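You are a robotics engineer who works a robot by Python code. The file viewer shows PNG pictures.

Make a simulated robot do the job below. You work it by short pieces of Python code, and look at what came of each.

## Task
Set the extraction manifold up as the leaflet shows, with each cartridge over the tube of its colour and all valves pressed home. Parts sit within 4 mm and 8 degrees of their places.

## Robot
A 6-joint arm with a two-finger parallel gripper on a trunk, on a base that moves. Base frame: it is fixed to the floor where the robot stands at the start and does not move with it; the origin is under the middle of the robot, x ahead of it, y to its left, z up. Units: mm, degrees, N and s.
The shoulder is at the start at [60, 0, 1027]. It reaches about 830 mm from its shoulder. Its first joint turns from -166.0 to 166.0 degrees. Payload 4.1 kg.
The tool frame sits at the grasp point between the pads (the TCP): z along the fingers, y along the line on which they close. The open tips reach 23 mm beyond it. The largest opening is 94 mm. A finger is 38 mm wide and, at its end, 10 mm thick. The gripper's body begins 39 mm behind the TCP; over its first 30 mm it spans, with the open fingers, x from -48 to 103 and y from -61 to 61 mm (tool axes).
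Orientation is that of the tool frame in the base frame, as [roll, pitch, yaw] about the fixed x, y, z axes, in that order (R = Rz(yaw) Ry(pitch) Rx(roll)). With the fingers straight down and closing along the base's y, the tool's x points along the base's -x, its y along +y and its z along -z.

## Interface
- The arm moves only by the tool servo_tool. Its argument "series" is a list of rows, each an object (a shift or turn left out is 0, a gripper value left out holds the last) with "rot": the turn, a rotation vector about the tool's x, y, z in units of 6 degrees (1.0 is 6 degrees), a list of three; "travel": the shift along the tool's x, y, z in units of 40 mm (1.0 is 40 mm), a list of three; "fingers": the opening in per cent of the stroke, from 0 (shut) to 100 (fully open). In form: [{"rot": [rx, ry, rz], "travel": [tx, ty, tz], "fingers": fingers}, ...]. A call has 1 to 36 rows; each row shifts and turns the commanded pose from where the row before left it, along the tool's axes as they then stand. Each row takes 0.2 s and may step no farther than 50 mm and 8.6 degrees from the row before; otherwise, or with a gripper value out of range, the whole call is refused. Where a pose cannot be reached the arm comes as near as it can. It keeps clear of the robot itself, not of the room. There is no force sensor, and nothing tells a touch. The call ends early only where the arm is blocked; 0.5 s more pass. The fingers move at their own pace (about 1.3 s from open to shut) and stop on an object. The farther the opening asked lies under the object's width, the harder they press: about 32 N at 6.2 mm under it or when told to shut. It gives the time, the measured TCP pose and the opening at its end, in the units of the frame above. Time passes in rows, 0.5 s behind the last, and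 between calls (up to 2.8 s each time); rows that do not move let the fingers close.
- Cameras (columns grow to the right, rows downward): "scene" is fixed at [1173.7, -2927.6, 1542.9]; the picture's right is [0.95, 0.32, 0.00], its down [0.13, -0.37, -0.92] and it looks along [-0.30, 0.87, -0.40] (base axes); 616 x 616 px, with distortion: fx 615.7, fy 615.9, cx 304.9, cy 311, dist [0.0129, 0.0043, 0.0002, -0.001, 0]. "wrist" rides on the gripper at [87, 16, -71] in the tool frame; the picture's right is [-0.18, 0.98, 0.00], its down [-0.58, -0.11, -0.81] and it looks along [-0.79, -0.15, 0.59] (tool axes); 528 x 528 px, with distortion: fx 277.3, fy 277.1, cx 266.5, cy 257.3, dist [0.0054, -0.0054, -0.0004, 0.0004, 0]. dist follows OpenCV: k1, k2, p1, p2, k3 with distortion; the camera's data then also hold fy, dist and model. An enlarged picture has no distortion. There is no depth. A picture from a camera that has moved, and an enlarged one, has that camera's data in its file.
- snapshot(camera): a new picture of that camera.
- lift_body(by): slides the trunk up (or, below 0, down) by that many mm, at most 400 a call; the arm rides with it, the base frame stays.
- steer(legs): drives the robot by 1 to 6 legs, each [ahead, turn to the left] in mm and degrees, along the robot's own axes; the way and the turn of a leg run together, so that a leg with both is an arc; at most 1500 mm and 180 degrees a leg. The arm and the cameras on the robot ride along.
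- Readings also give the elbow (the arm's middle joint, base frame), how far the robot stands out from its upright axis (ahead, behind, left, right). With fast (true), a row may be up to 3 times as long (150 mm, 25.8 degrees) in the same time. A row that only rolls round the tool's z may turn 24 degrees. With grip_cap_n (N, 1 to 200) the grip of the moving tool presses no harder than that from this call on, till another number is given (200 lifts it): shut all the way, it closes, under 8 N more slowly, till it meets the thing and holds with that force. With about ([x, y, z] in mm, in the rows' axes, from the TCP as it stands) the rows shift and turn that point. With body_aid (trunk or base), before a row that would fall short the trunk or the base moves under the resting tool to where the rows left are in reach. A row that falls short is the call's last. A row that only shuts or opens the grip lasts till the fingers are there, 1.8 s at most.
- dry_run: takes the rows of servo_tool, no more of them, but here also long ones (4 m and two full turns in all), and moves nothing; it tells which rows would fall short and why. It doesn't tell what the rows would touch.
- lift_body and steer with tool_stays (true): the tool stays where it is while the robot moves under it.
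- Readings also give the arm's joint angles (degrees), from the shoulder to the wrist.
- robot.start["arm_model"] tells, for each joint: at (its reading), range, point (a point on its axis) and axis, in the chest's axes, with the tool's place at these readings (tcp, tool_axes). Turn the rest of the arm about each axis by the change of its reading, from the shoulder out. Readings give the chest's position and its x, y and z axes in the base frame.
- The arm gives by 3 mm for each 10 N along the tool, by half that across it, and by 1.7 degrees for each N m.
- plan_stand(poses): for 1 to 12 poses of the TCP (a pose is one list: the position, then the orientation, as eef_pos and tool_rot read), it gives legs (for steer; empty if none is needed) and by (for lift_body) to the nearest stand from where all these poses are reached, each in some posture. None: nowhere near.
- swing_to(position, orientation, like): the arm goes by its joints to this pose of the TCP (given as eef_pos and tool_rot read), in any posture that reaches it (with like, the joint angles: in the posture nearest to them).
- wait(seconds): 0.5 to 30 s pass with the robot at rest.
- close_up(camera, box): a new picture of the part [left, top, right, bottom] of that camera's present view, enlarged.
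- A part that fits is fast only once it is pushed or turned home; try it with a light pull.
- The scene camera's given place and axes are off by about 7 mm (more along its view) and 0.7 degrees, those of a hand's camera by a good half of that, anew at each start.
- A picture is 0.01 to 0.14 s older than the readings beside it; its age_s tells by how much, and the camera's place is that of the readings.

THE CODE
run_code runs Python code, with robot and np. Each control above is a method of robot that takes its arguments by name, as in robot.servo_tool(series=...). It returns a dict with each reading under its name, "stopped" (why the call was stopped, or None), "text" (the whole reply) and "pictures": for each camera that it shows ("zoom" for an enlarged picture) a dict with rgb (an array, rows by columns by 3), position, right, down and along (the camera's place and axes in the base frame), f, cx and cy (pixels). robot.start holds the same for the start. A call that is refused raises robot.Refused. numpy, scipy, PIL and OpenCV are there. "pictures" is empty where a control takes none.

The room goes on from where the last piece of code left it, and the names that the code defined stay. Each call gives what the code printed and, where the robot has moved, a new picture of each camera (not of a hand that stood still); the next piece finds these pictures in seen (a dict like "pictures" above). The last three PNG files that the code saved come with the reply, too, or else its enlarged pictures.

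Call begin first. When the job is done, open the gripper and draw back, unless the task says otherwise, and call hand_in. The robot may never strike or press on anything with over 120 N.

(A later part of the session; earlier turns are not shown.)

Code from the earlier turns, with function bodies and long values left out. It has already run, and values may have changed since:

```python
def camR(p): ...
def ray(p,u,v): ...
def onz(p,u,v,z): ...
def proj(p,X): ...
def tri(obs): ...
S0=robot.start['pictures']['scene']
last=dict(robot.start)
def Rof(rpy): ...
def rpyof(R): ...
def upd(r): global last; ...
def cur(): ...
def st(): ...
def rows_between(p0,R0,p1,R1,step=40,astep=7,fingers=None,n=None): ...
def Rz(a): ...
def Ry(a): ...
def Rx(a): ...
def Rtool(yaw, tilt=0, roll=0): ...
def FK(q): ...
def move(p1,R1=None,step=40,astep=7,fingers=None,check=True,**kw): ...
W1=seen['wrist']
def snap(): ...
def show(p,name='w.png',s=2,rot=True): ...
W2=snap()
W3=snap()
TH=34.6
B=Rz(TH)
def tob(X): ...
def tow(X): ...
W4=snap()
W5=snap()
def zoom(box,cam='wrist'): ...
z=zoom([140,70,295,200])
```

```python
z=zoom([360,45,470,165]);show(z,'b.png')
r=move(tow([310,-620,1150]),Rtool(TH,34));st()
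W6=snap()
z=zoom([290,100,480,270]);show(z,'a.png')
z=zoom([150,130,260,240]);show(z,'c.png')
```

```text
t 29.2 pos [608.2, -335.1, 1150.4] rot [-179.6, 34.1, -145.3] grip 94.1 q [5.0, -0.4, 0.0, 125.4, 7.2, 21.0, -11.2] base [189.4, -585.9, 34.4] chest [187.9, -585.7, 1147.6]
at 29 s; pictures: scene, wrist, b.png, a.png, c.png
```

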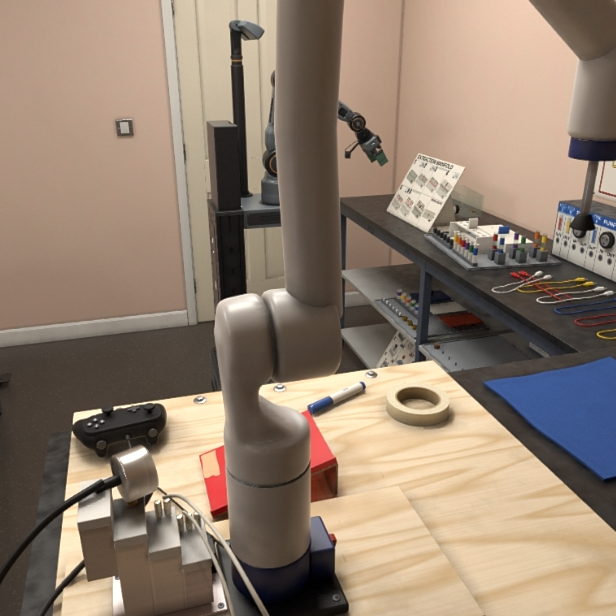

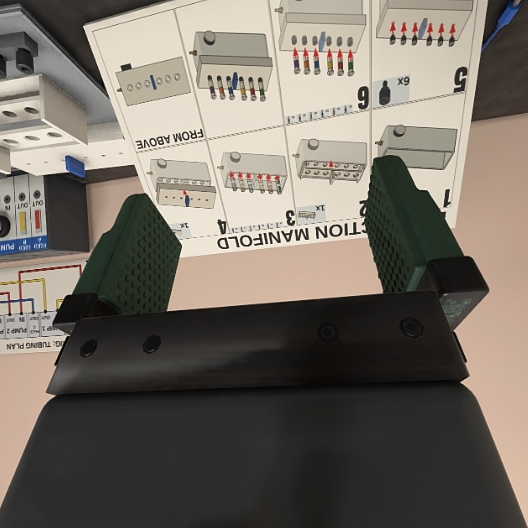

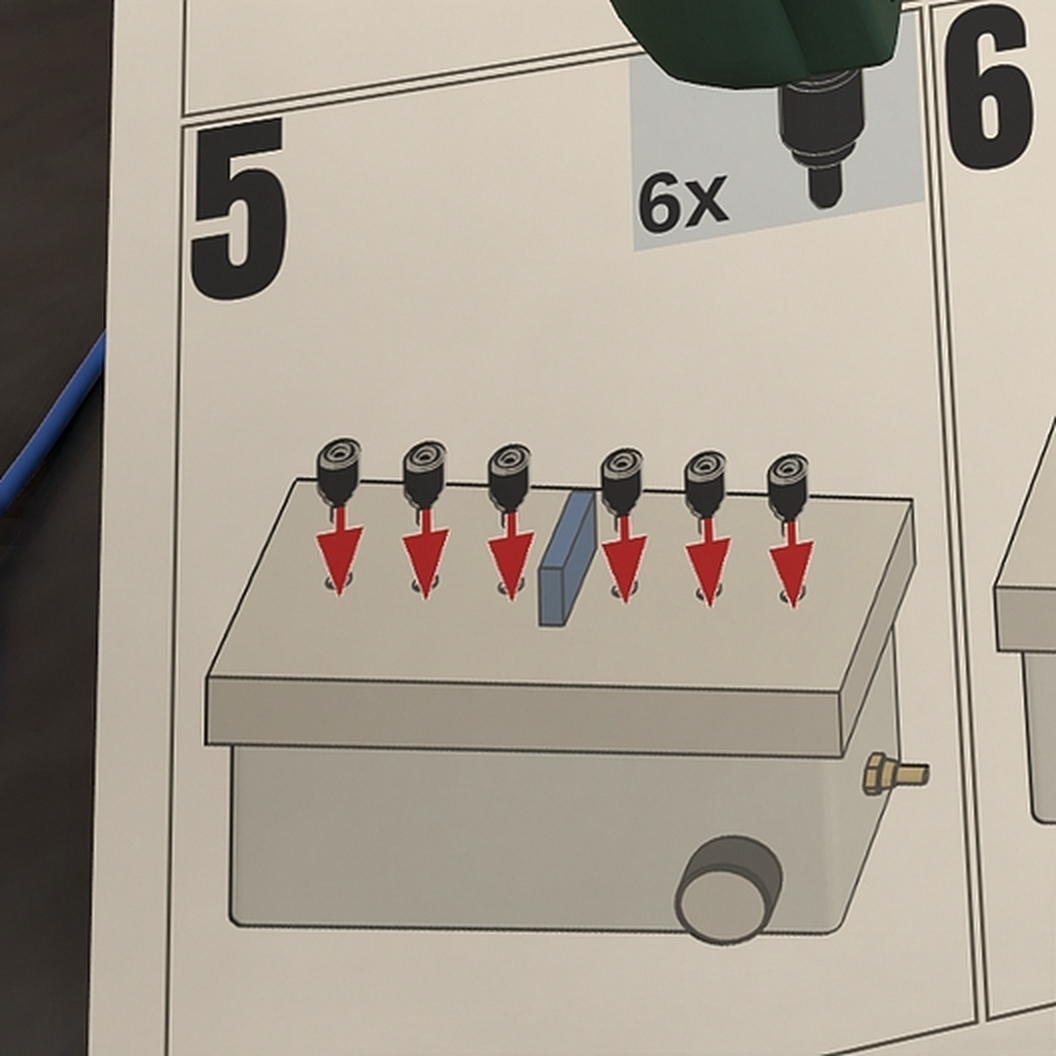

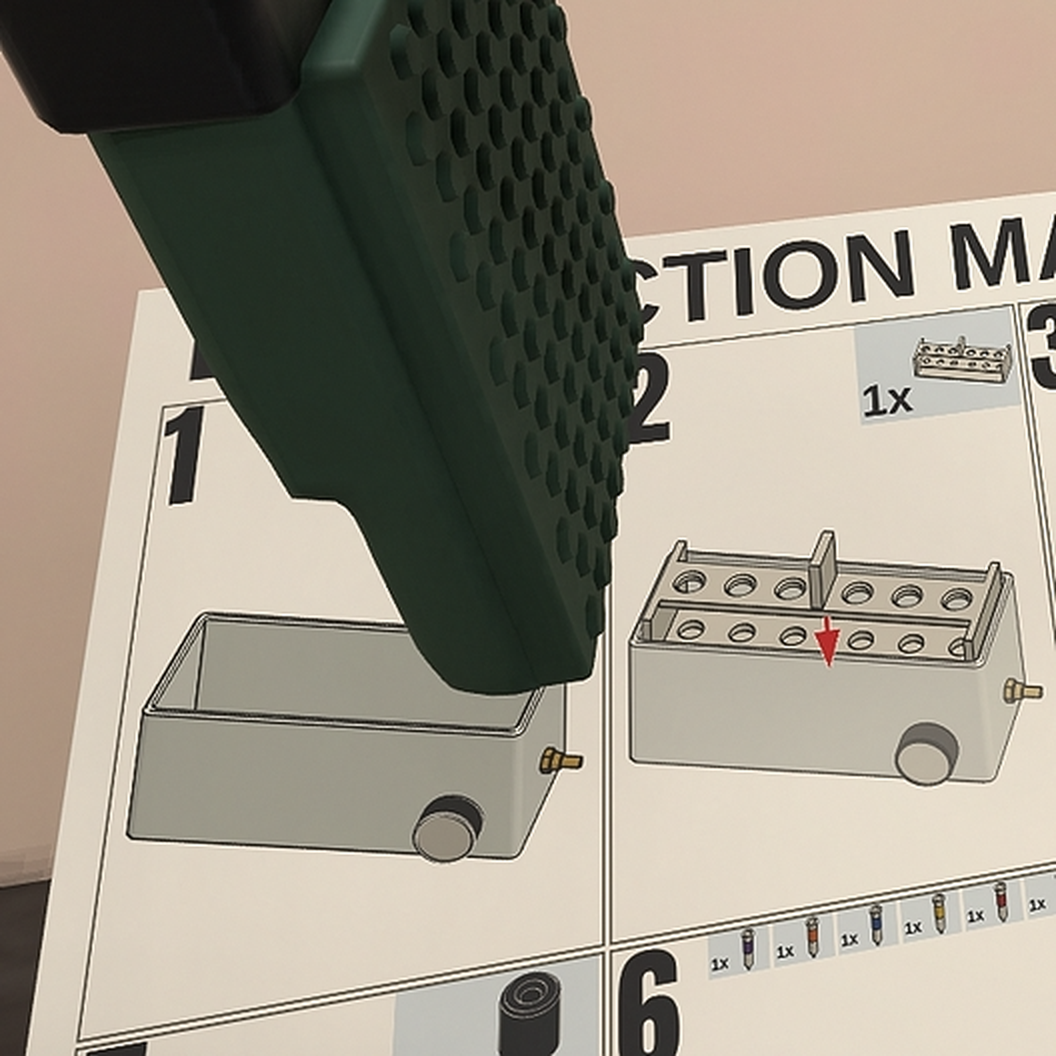

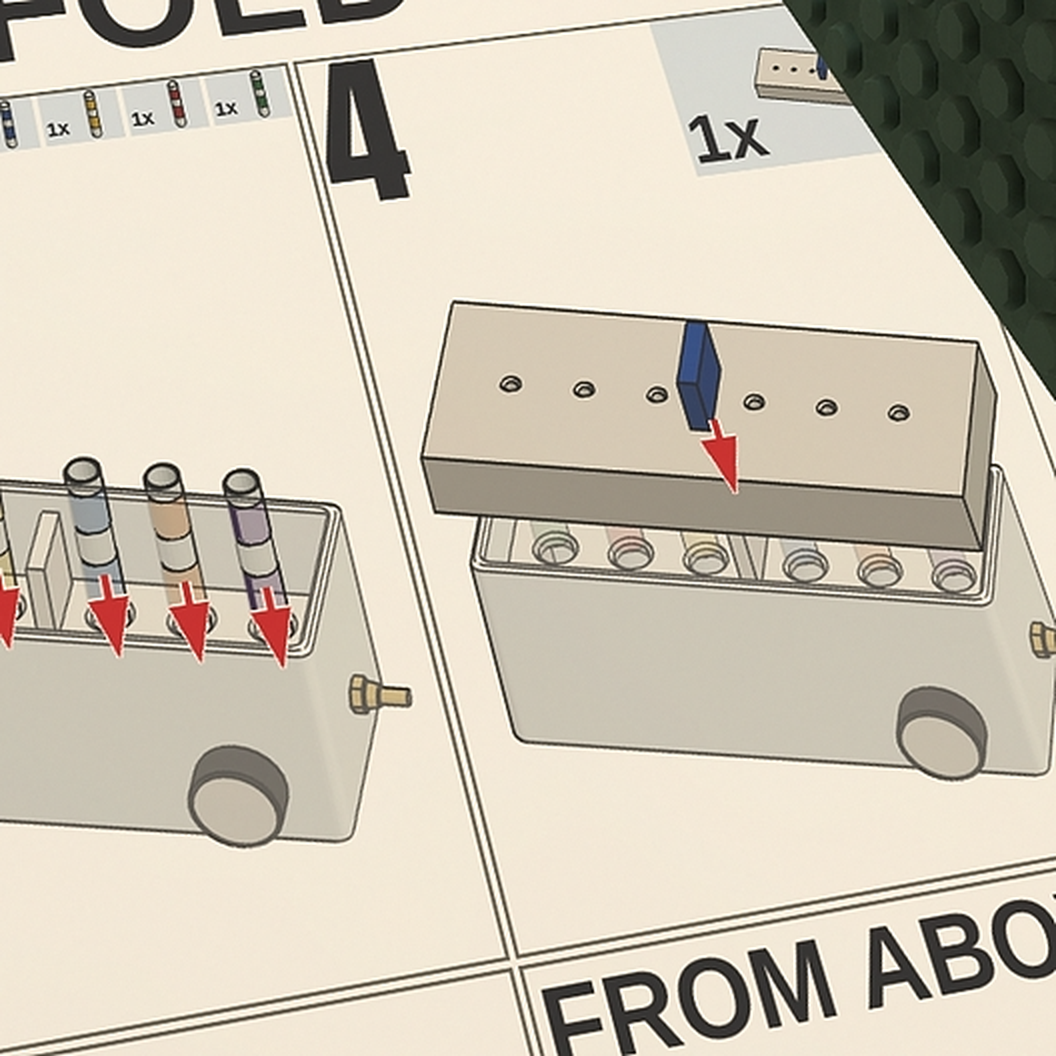

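```python
for nm,o in [('TR',[(W5,177,299),(S0,465,167.4)]),('TL',[(W6,456,257),(S0,418.3,153.2)]),('BR',[(W5,126.5,97),(W3,180,203),(W6,84,26)]),('BL',[(W5,465.5,19),(W2,75,139)])]:
    X,e=tri(o);print(nm,tob(X),np.array(e))
for q in [(463.5,218.5),(478.5,217.5)]: print(tob(onz(S0,*q,832)))
r=move(tow([230,-590,1260]),Rtool(TH,0));st()
r=upd(robot.steer(legs=[[0,-90],[290,0],[0,90]]));st();print(tob(list(last['robot x, y, heading'][:2])+[0]))
```

```text
TR [ 616.9 -827.7 1108.2] [18.4 18.4]
TL [ 587.8 -429.6 1128. ] [41.2 41.2]
BR [ 454.5 -813.9  883.3] [0.2 0.6 0.7]
BL [ 470.9 -397.7  852.3] [2.5 2.5]
[ 722.3 -675.1  832. ]
[ 795.8 -677.9  832. ]
t 30.6 pos [523.8, -353.4, 1259.3] rot [179.8, -0.1, -145.1] grip 94.1 q [-0.1, -4.7, 0.0, 105.1, 0.1, 79.6, -0.4] base [189.4, -585.9, 34.4] chest [188.0, -585.7, 1147.6]
t 40.0 pos [687.4, -588.6, 1259.4] rot [179.8, -0.2, -144.7] grip 94.1 q [0.0, -4.5, 0.0, 105.0, 0.1, 79.7, -0.4] base [351.7, -821.6, 35.0] chest [352.0, -822.7, 1148.4]
[-177. -876.    0.]
at 40 s; pictures: scene, wrist
```

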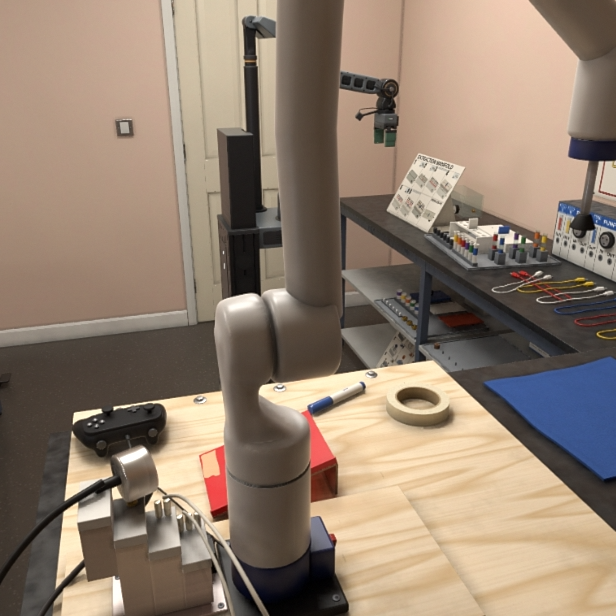

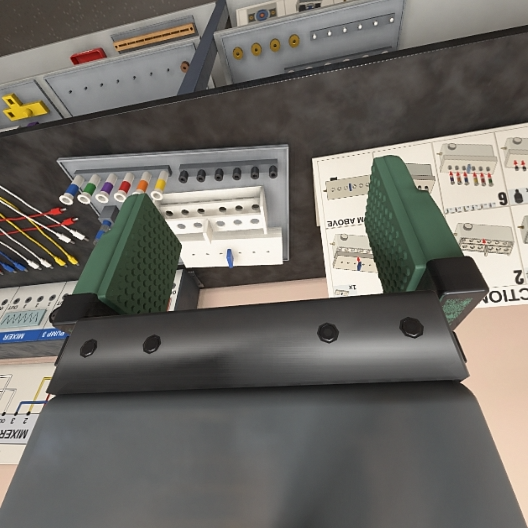

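```python
W7=snap()
X,e=tri([(W5,126.5,97),(W3,180,203),(W6,84,26),(W7,312.5,157.5)]);print(tob(X),e)
for z in (860,880,900): print([tob(onz(W3,*q,z)) for q in [(0,168),(527,64)]],[tob(onz(W7,*q,z)) for q in [(0,133),(527,30)]],[tob(onz(W4,*q,z)) for q in [(0,175),(527,72)]],[tob(onz(W2,*q,z)) for q in [(241,253),(79,0)]])
r=move(tow([400,-876,1290]),Rtool(TH,0));st()
W8=snap();show(W8)
```

```text
[ 468.8 -825.4  866.2] [0.4511964988992373, 1.3842263383967277, 1.7534221028751023, 1.5875438203704884]
[array([  327.9, -1121.9,   860. ]), array([ 321.7, -241.9,  860. ])] [array([  325.3, -1370.6,   860. ]), array([ 323.7, -530.7,  860. ])] [array([ 314.1, -979.6,  860. ]), array([ 307.1, -329.4,  860. ])] [array([314.8, -47.9, 860. ]), array([ 315.1, -529.1,  860. ])]
[array([  317.9, -1097.1,   880. ]), array([ 312. , -256.7,  880. ])] [array([  317.7, -1348.9,   880. ]), array([ 316.1, -544.7,  880. ])] [array([ 303.5, -954.2,  880. ]), array([ 297. , -344.4,  880. ])] [array([304.6, -67.6, 880. ]), array([ 304.8, -527.6,  880. ])]
[array([  307.9, -1072.3,   900. ]), array([ 302.3, -271.6,  900. ])] [array([  310.1, -1327.1,   900. ]), array([ 308.6, -558.6,  900. ])] [array([ 292.9, -928.8,  900. ]), array([ 286.8, -359.5,  900. ])] [array([294.4, -87.4, 900. ]), array([ 294.6, -526. ,  900. ])]
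t 41.5 pos [826.0, -493.7, 1289.9] rot [180.0, 0.0, -145.3] grip 94.1 q [0.0, 29.5, 0.0, 55.7, 0.0, 94.9, 0.1] base [351.7, -821.6, 35.0] chest [351.5, -823.0, 1148.4]
at 41 s; pictures: scene, wrist, w.png
```

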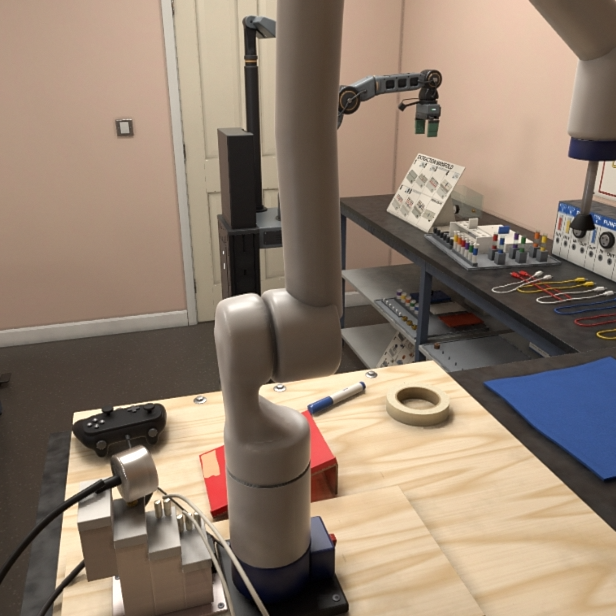

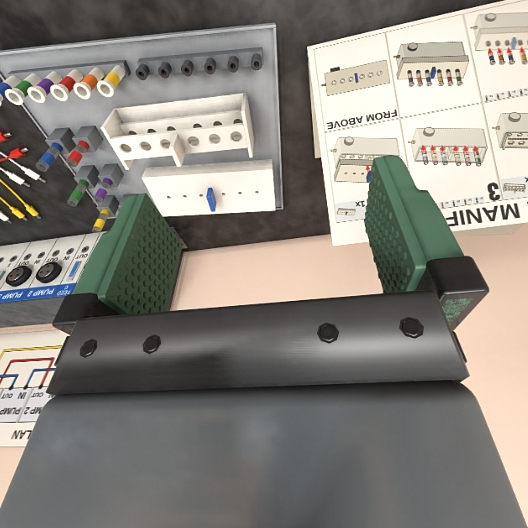

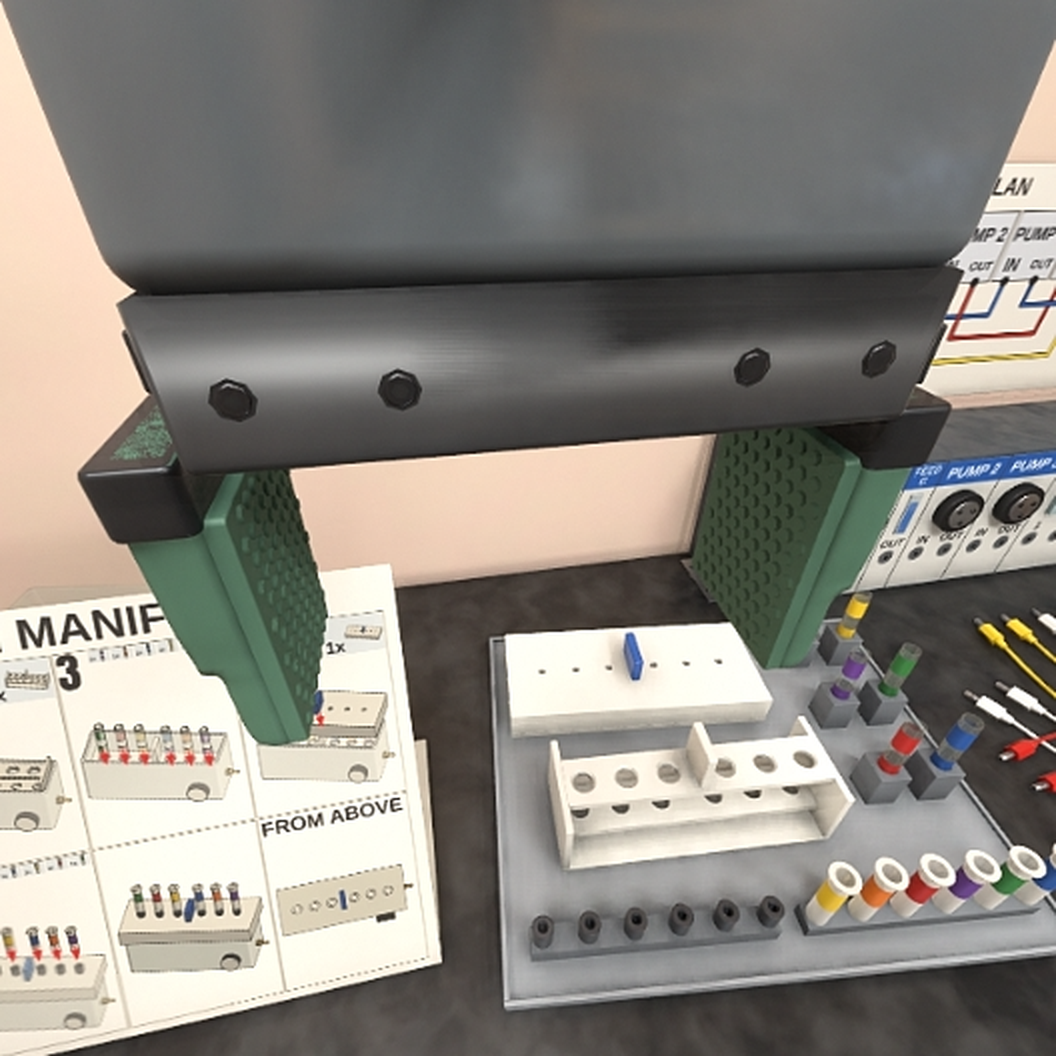

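```python
r=upd(robot.steer(legs=[[160,0]]));st();print(tob(list(last['robot x, y, heading'][:2])+[0]),last['stands out'])
W9=snap();show(W9,'a.png')
r=move(tow([570,-760,1270]),Rtool(TH+25,0));st()
W10=snap();show(W10)
```

```text
t 43.1 pos [959.2, -401.0, 1288.5] rot [180.0, 0.0, -145.2] grip 94.1 q [0.2, 29.2, 0.0, 56.2, 0.0, 94.6, -0.1] base [482.5, -728.3, 34.8] chest [485.1, -730.2, 1147.8]
[ -16.4 -873.5    0. ] [625.0, 258.0, 283.0, 268.0]
t 44.3 pos [900.2, -302.7, 1271.2] rot [179.9, 0.0, -120.3] grip 94.1 q [-12.1, 33.9, 0.0, 51.8, 0.1, 94.3, -12.8] base [482.2, -728.5, 34.8] chest [483.7, -731.4, 1147.5]
at 44 s; pictures: scene, wrist, a.png, w.png
```

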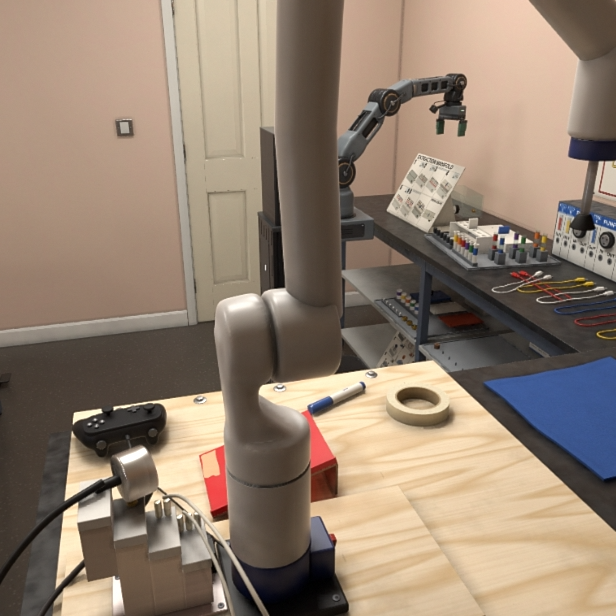

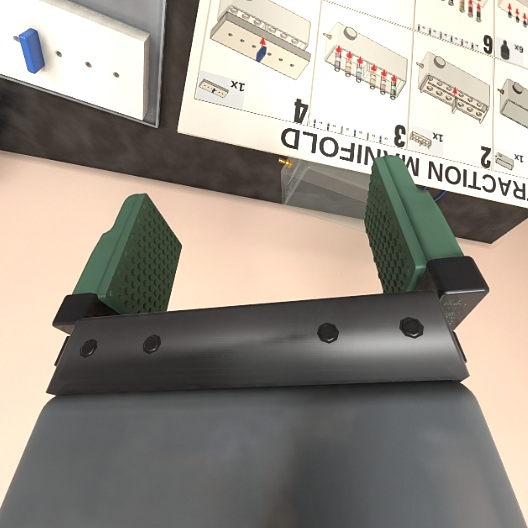

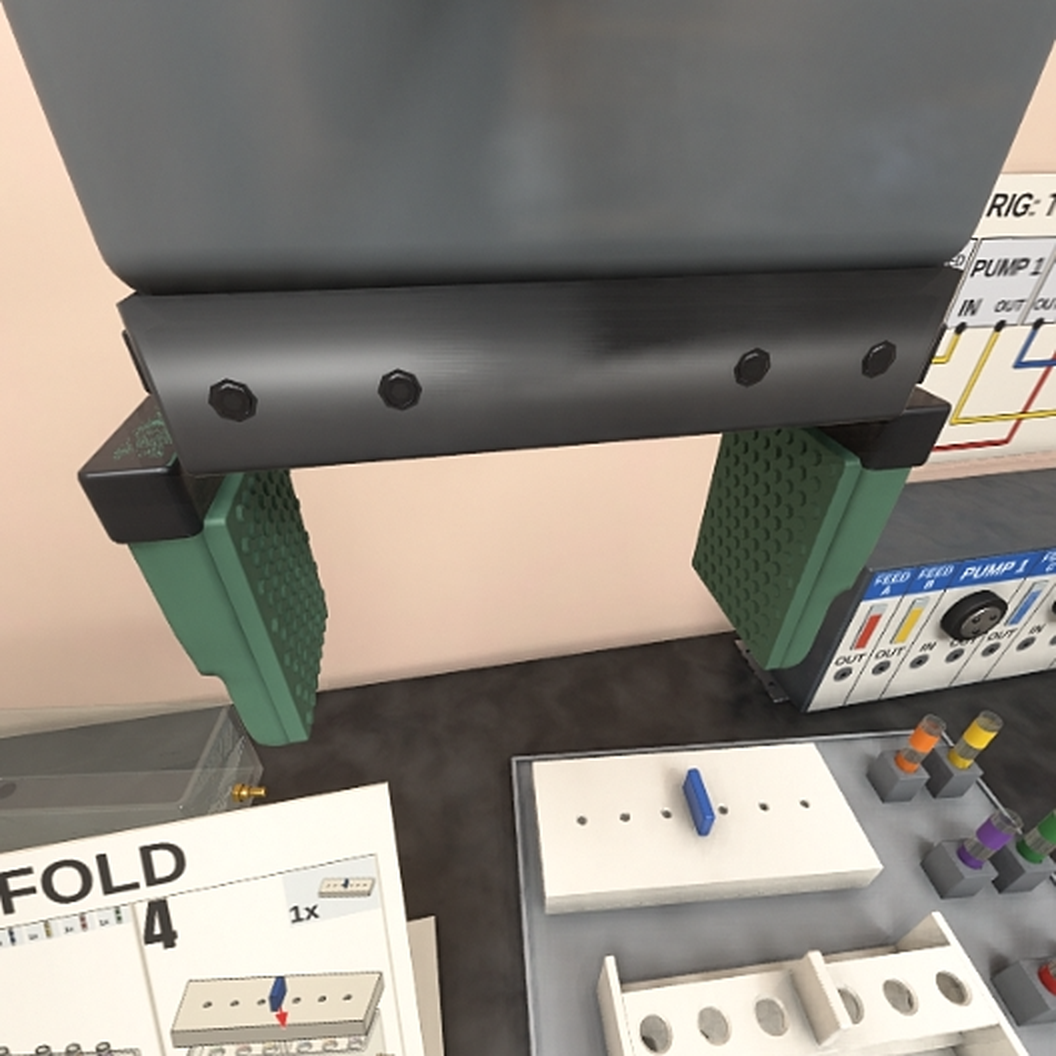

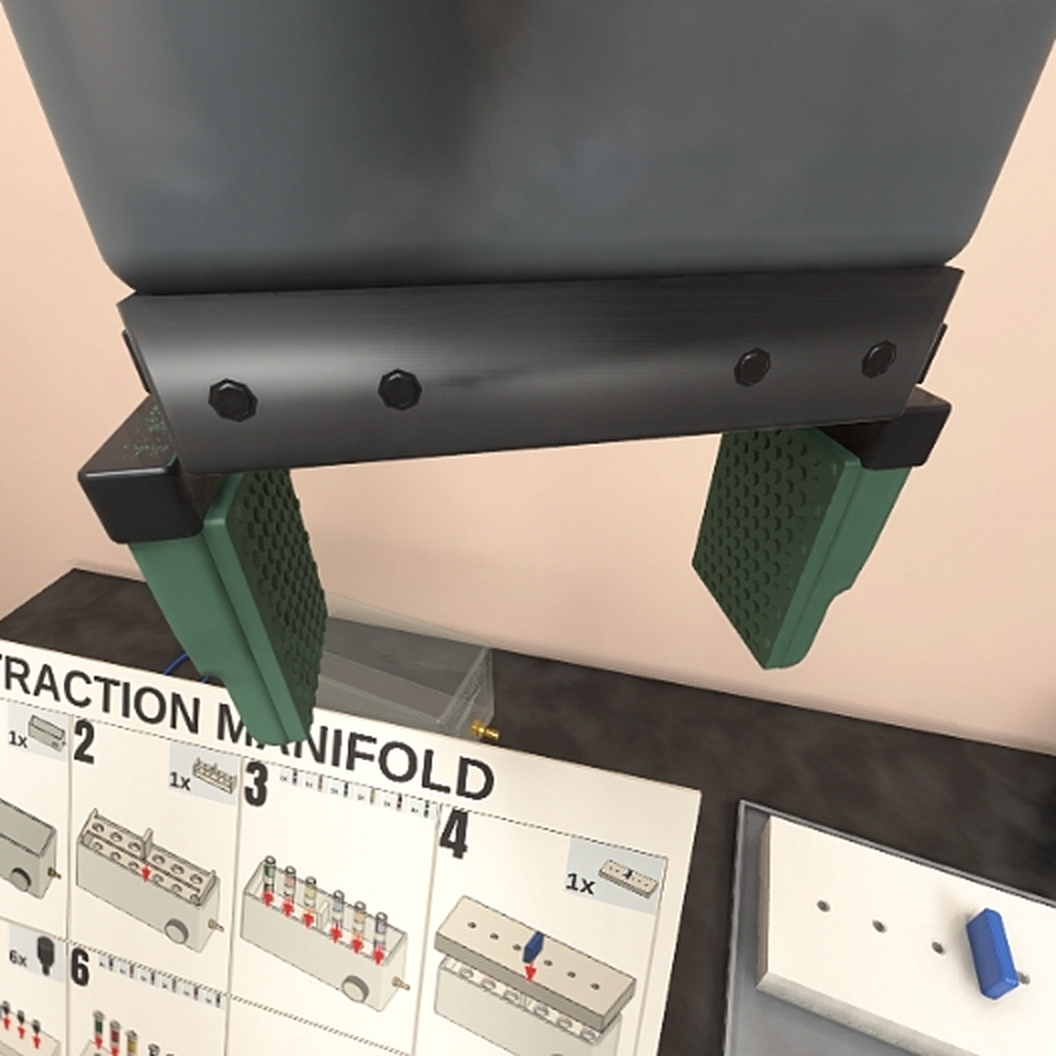

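```python
def d2(p,X,Y,s=2):
    h,w=p['rgb'].shape[:2]
    return (p,w-1-((X+.5)/s-.5),h-1-((Y+.5)/s-.5))
def T(nm,*o):
    X,e=tri([d2(*a) for a in o]);print(nm,tob(X),np.array(e));return X
T('leafTR',(W5,701,458),(W8,390,565),(W9,387,784),(W10,700,792))
T('nozzle',(W9,265,792),(W10,500,736))
T('lidhole1',(W8,541,671),(W9,582,821),(W10,823,906))
T('lidhole6',(W8,718,661),(W9,805,804))
T('trayBL',(W8,490,637),(W9,511,758),(W10,739,801))
T('tank back right rim',(W9,230,680),(W10,493,648))
print(tob(onz(*d2(W10,75,568),860)),tob(onz(*d2(W10,1055,755),860)))
z=robot.close_up(camera='scene',box=[410,60,510,160])
z=robot.close_up(camera='scene',box=[415,150,515,250])
```

```text
leafTR [ 617.6 -823.  1125.5] [2.  0.2 0.5 2.4]
nozzle [ 772.8 -684.5  893.7] [0.4 0.4]
lidhole1 [ 696.2 -948.6  897.6] [1.3 1.2 1.7]
lidhole6 [  673.7 -1139.3   900.1] [0.7 0.7]
trayBL [ 780.7 -903.1  869.7] [2.9 0.8 3.1]
tank back right rim [ 798.5 -677.9  996.6] [10.5 10.5]
[902.  -37.1 860. ] [  908.7 -1198.9   860. ]
at 44 s; pictures: 055_zoom.png, 056_zoom.png
```

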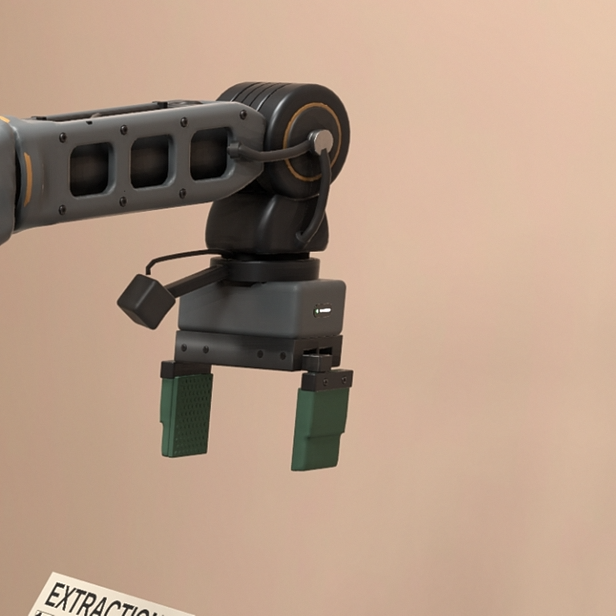

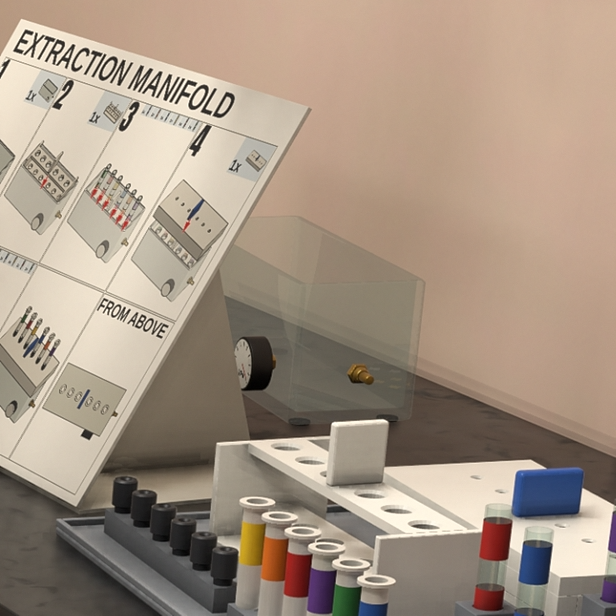

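```python
import time
r=move(tow([380,-800,1200]),Rtool(TH+25,0));st()
r=move(tow([230,-600,1050]),Rtool(TH+20,-35));st()
W11=snap();show(W11,'a.png')
r=move(tow([230,-560,1050]),Rtool(TH+125,-10));st()
W12=snap();show(W12,'b.png')
```

```text
t 46.0 pos [766.5, -442.4, 1197.4] rot [179.9, 0.0, -120.4] grip 94.1 q [-12.5, -3.5, 0.0, 114.5, 0.2, 68.9, -12.3] base [482.3, -728.5, 34.8] chest [483.4, -731.1, 1147.5]
t 48.2 pos [528.8, -362.4, 1051.0] rot [-179.7, -34.9, -125.6] grip 94.1 q [-47.6, 24.8, 0.0, 112.0, 16.0, 75.6, 19.5] base [482.2, -728.5, 34.8] chest [483.2, -731.1, 1147.5]
t 51.9 pos [507.8, -331.7, 1048.8] rot [-179.6, -10.0, -20.6] grip 94.1 q [-63.3, 15.3, 0.0, 120.3, -11.7, 49.6, -53.2] base [482.3, -728.5, 34.8] chest [483.3, -731.0, 1147.5]
at 52 s; pictures: scene, wrist, a.png, b.png
```

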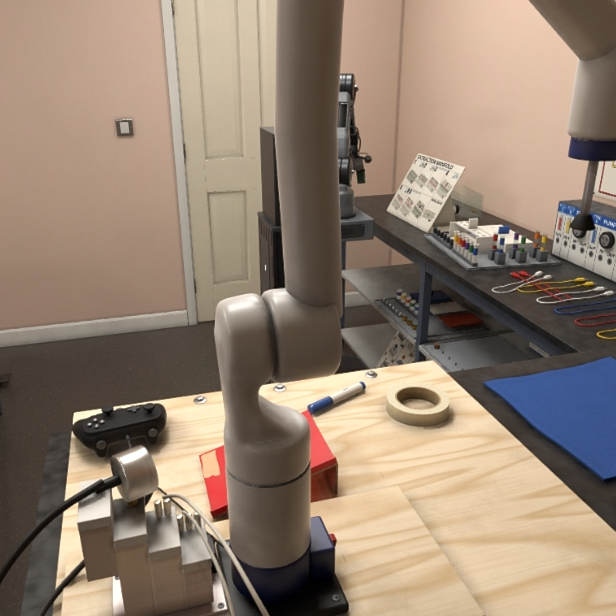

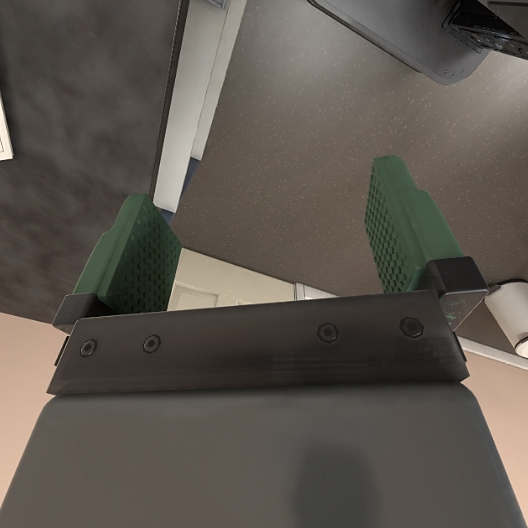

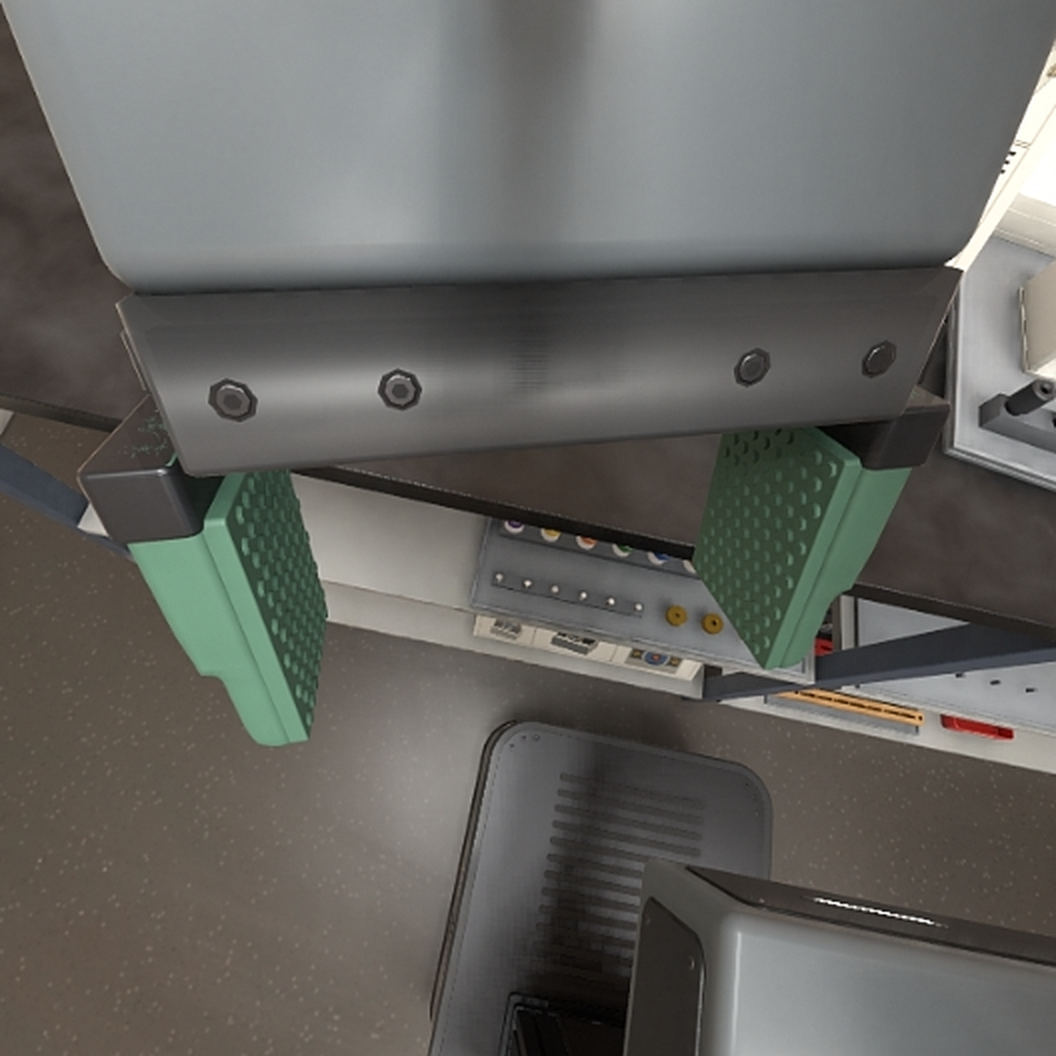

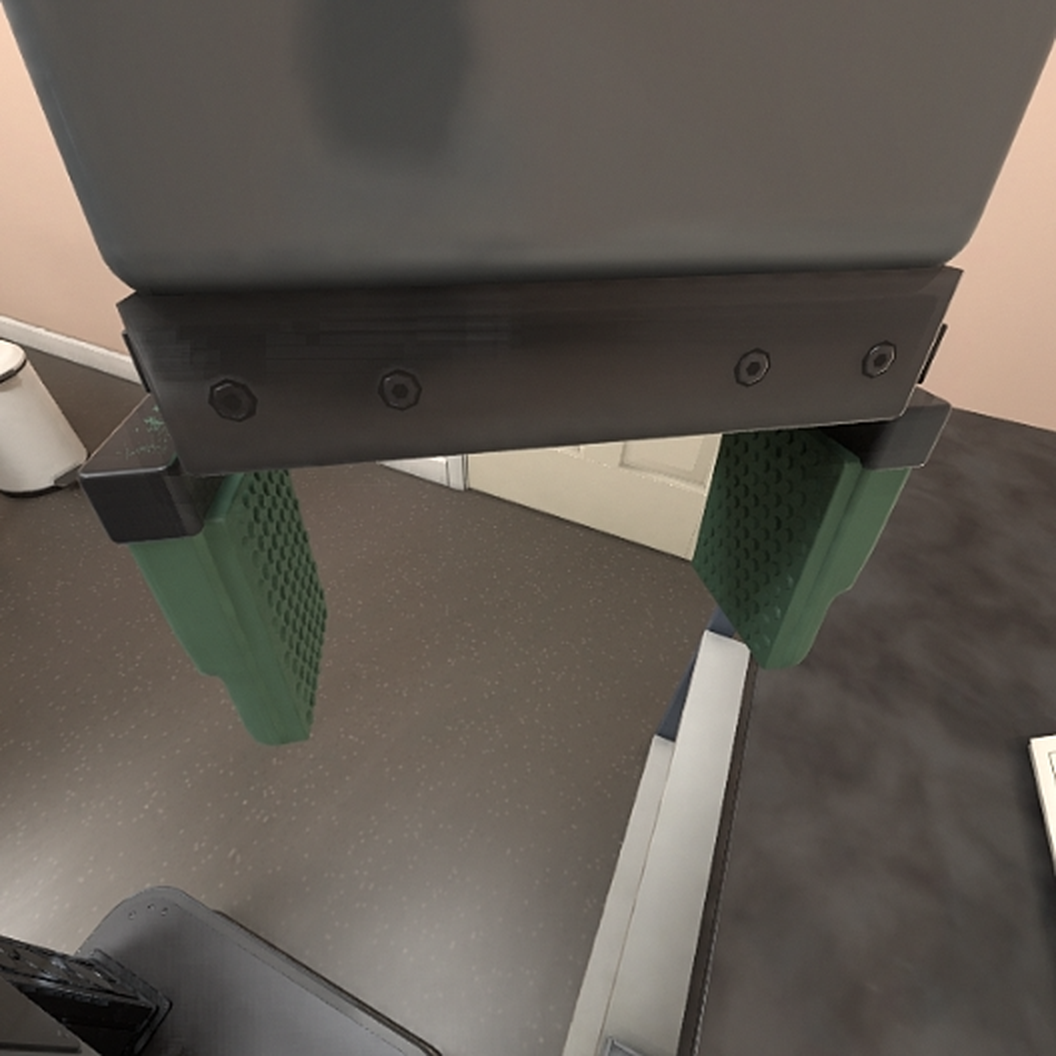

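```python
def line_uz(obs):
    A=[];b=[]
    for a in obs:
        o,r=ray(*d2(*a));o=tob(o);r=tob(r)
        n=np.array([r[2],-r[0]]);n/=np.linalg.norm(n);A.append(n);b.append(n@o[[0,2]])
    A=np.array(A);b=np.array(b);x=np.linalg.lstsq(A,b,rcond=None)[0];print(x,A@x-b)
line_uz([(W11,330,622),(W11,690,697),(W12,653,738),(W12,566,1055),(W3,740,987),(W4,780,992),(W2,566,824),(W11,1055,772)])
line_uz([(W11,330,583),(W11,470,607),(W12,704,633),(W12,605,1055),(W3,75,1055),(W3,480,975),(W2,576,736)])
line_uz([(W11,330,465),(W11,1055,610),(W12,757,680),(W12,705,1055),(W3,0,927),(W3,1055,718),(W4,0,893),(W4,1055,692)])
for z in (180,230): print(tob(onz(*d2(W11,540,722),z)),tob(onz(*d2(W11,740,762),z)))
T('leg foot',(W11,705,700),(W3,745,995),(W4,775,1000))
```

```text
[331.6 175.8] [-2.5  2.7 -6.3  2.3  1.5 -2.6 -5.3 10.2]
[329.8 519. ] [ -4.2   3.4  -4.5   5.7   9.3   0.6 -10.2]
[324.1 861. ] [-1.  11.1 -3.   1.3 -2.8  3.2 -7.3 -1.5]
[ 239.5 -728.2  180. ] [  243.9 -1080.8   180. ]
[ 237.3 -721.3  230. ] [  241.4 -1055.9   230. ]
leg foot [ 298.8 -924.   337.9] [21.5  8.3 14.8]
at 52 s; pictures: none, as the robot has not moved
```

```python
def base():
    b=last['robot x, y, heading'];c=last['chest position']
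    ax=np.array(last['chest axes'][0]);h=np.degrees(np.arctan2(ax[1],ax[0]))
    x=tob([c[0],c[1],0]);return x[0],x[1],h-TH
def P(): return tob(last['eef_pos'])
def RB(yaw=0,tilt=0,roll=0): return Rtool(TH+yaw,tilt,roll)
def mv(pb,R=None,**kw): return move(tow(pb),R,**kw)
def sb():
    p,R=cur();Rb=B.T@R
    print('t %.1f'%last['t'],'P',P(),'zaxis',np.round(Rb[:,2]*57.3,1),'yaxis',np.round(Rb[:,1]*57.3,1),'grip',last['grip_width'],'q',last['joint angles'],'base',np.array(base()),'chestz',last['chest position'][2])
def steer(legs):
    r=upd(robot.steer(legs=[[float(a),float(b)] for a,b in legs]))
    if r.get('stopped'): raise RuntimeError('steer stopped')
    return r
def drive_to(u,v,UT=-55):
    u0,v0,h=base()
    assert P()[2]>1100 and np.hypot(P()[0]-u0,P()[1]-v0)<430
    if abs(v-v0)>12:
        s=1 if v>v0 else -1
        legs=[]
        if u0>UT+3: legs.append([UT-u0,0])
        steer(legs+[[0,90*s-h]])
        u0,v0,h=base()
        steer([[0,90*s-h],[abs(v-v0),0],[0,-90*s]] if abs(90*s-h)>1.5 else [[abs(v-v0),0],[0,-h]])
        u0,v0,h=base()
        if abs(h)>0.8: steer([[0,-h]]);u0,v0,h=base()
    if u-u0>40:
        steer([[u-u0-20,0]]);u0,v0,h=base()
    if abs(u-u0)>3: steer([[u-u0,0]])
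    print('base',np.array(base()))
mv([260,-700,1180],RB(30,0));mv([320,-873,1200],RB(0,0));sb()
t0=time.time();drive_to(45,-1100);sb();print(time.time()-t0)
W13=snap();show(W13)
```

```text
t 56.5 P [ 320.4 -874.1 1201. ] zaxis [  0.    0.5 -57.3] yaxis [ 0.2 57.3  0.5] grip 94.1 q [0.0, -16.0, 0.0, 126.0, 0.5, 70.2, 0.4] base [ -17.2 -876.2    0.3] chestz 1147.5
base [   44.6 -1101.3    -0.4]
t 69.0 P [  381.9 -1103.2  1200.1] zaxis [ -0.1   0.3 -57.3] yaxis [ 0.8 57.3  0.3] grip 94.1 q [0.0, -16.0, 0.0, 126.0, 0.3, 70.1, 0.3] base [   44.6 -1101.3    -0.4] chestz 1148.5
5.309136390686035
at 69 s; pictures: scene, wrist, w.png
```

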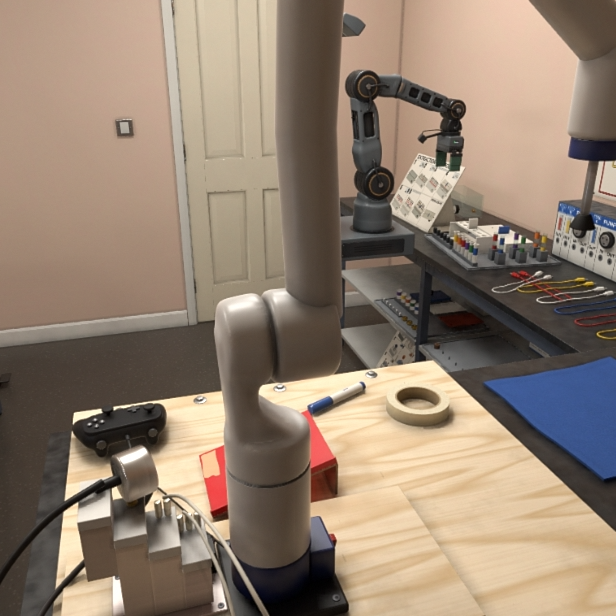

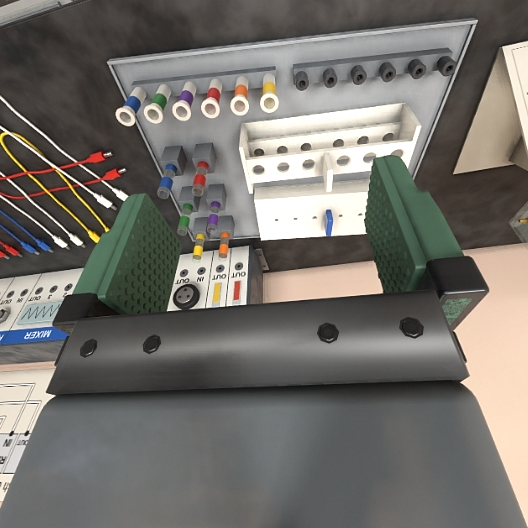

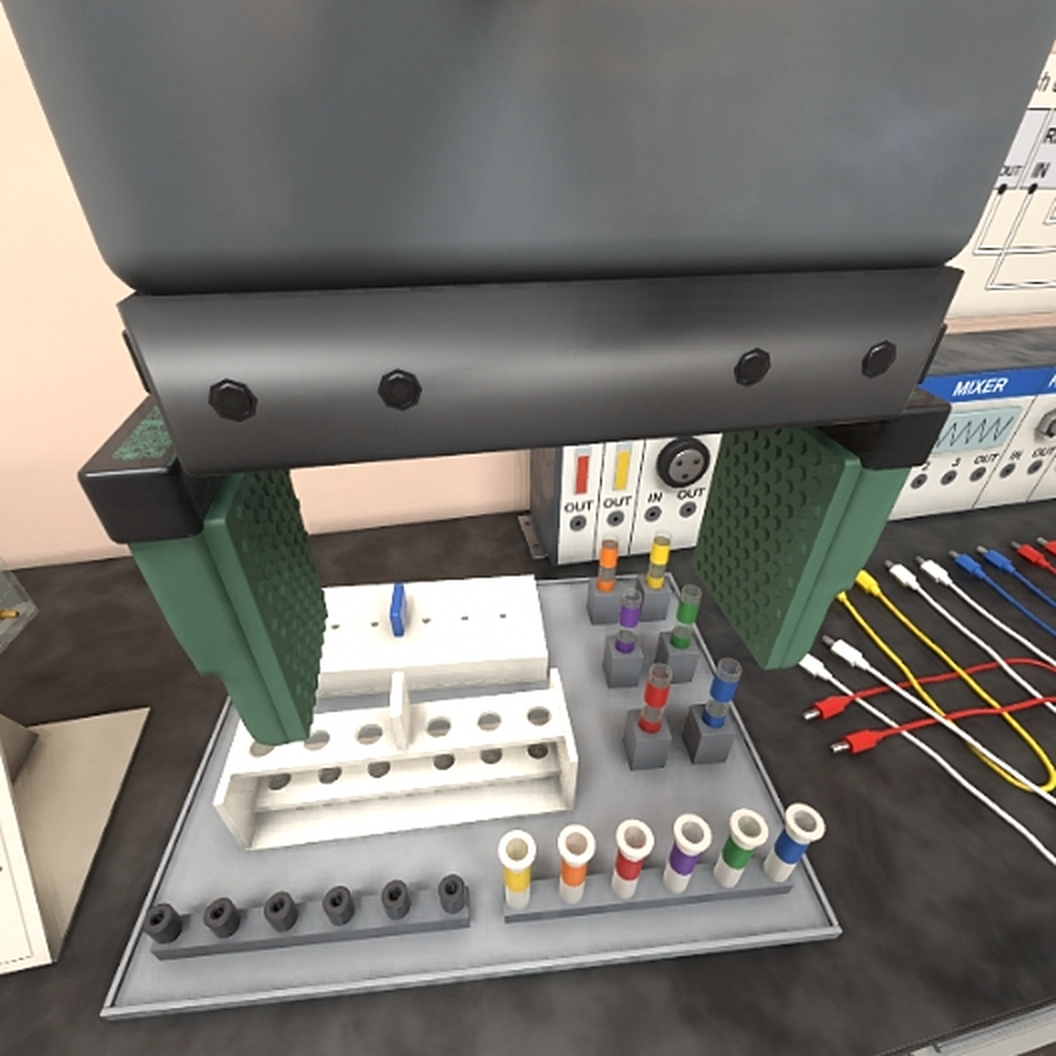

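```python
def zoom_at(Xb,half,p=None):
    p=p or snap()
    uv=proj(p,tow(Xb))[0]
    c=np.clip(uv,half,527-half)
    return zoom([c[0]-half,c[1]-half,c[0]+half,c[1]+half])
mv([560,-1045,1070],RB(-6,-5));sb()
W14=snap();show(W14,'a.png')
z=zoom_at([685,-1045,900],110,W14);show(z,'b.png');Z14=z
```

```text
t 70.9 P [  559.7 -1045.2  1068.5] zaxis [ -5.    0.5 -57.1] yaxis [ 5.8 57.   0. ] grip 94.1 q [-7.1, 27.6, 0.0, 97.2, 1.3, 60.1, 11.9] base [   45.3 -1101.3    -0.4] chestz 1148.5
at 71 s; pictures: scene, wrist, a.png, b.png
```

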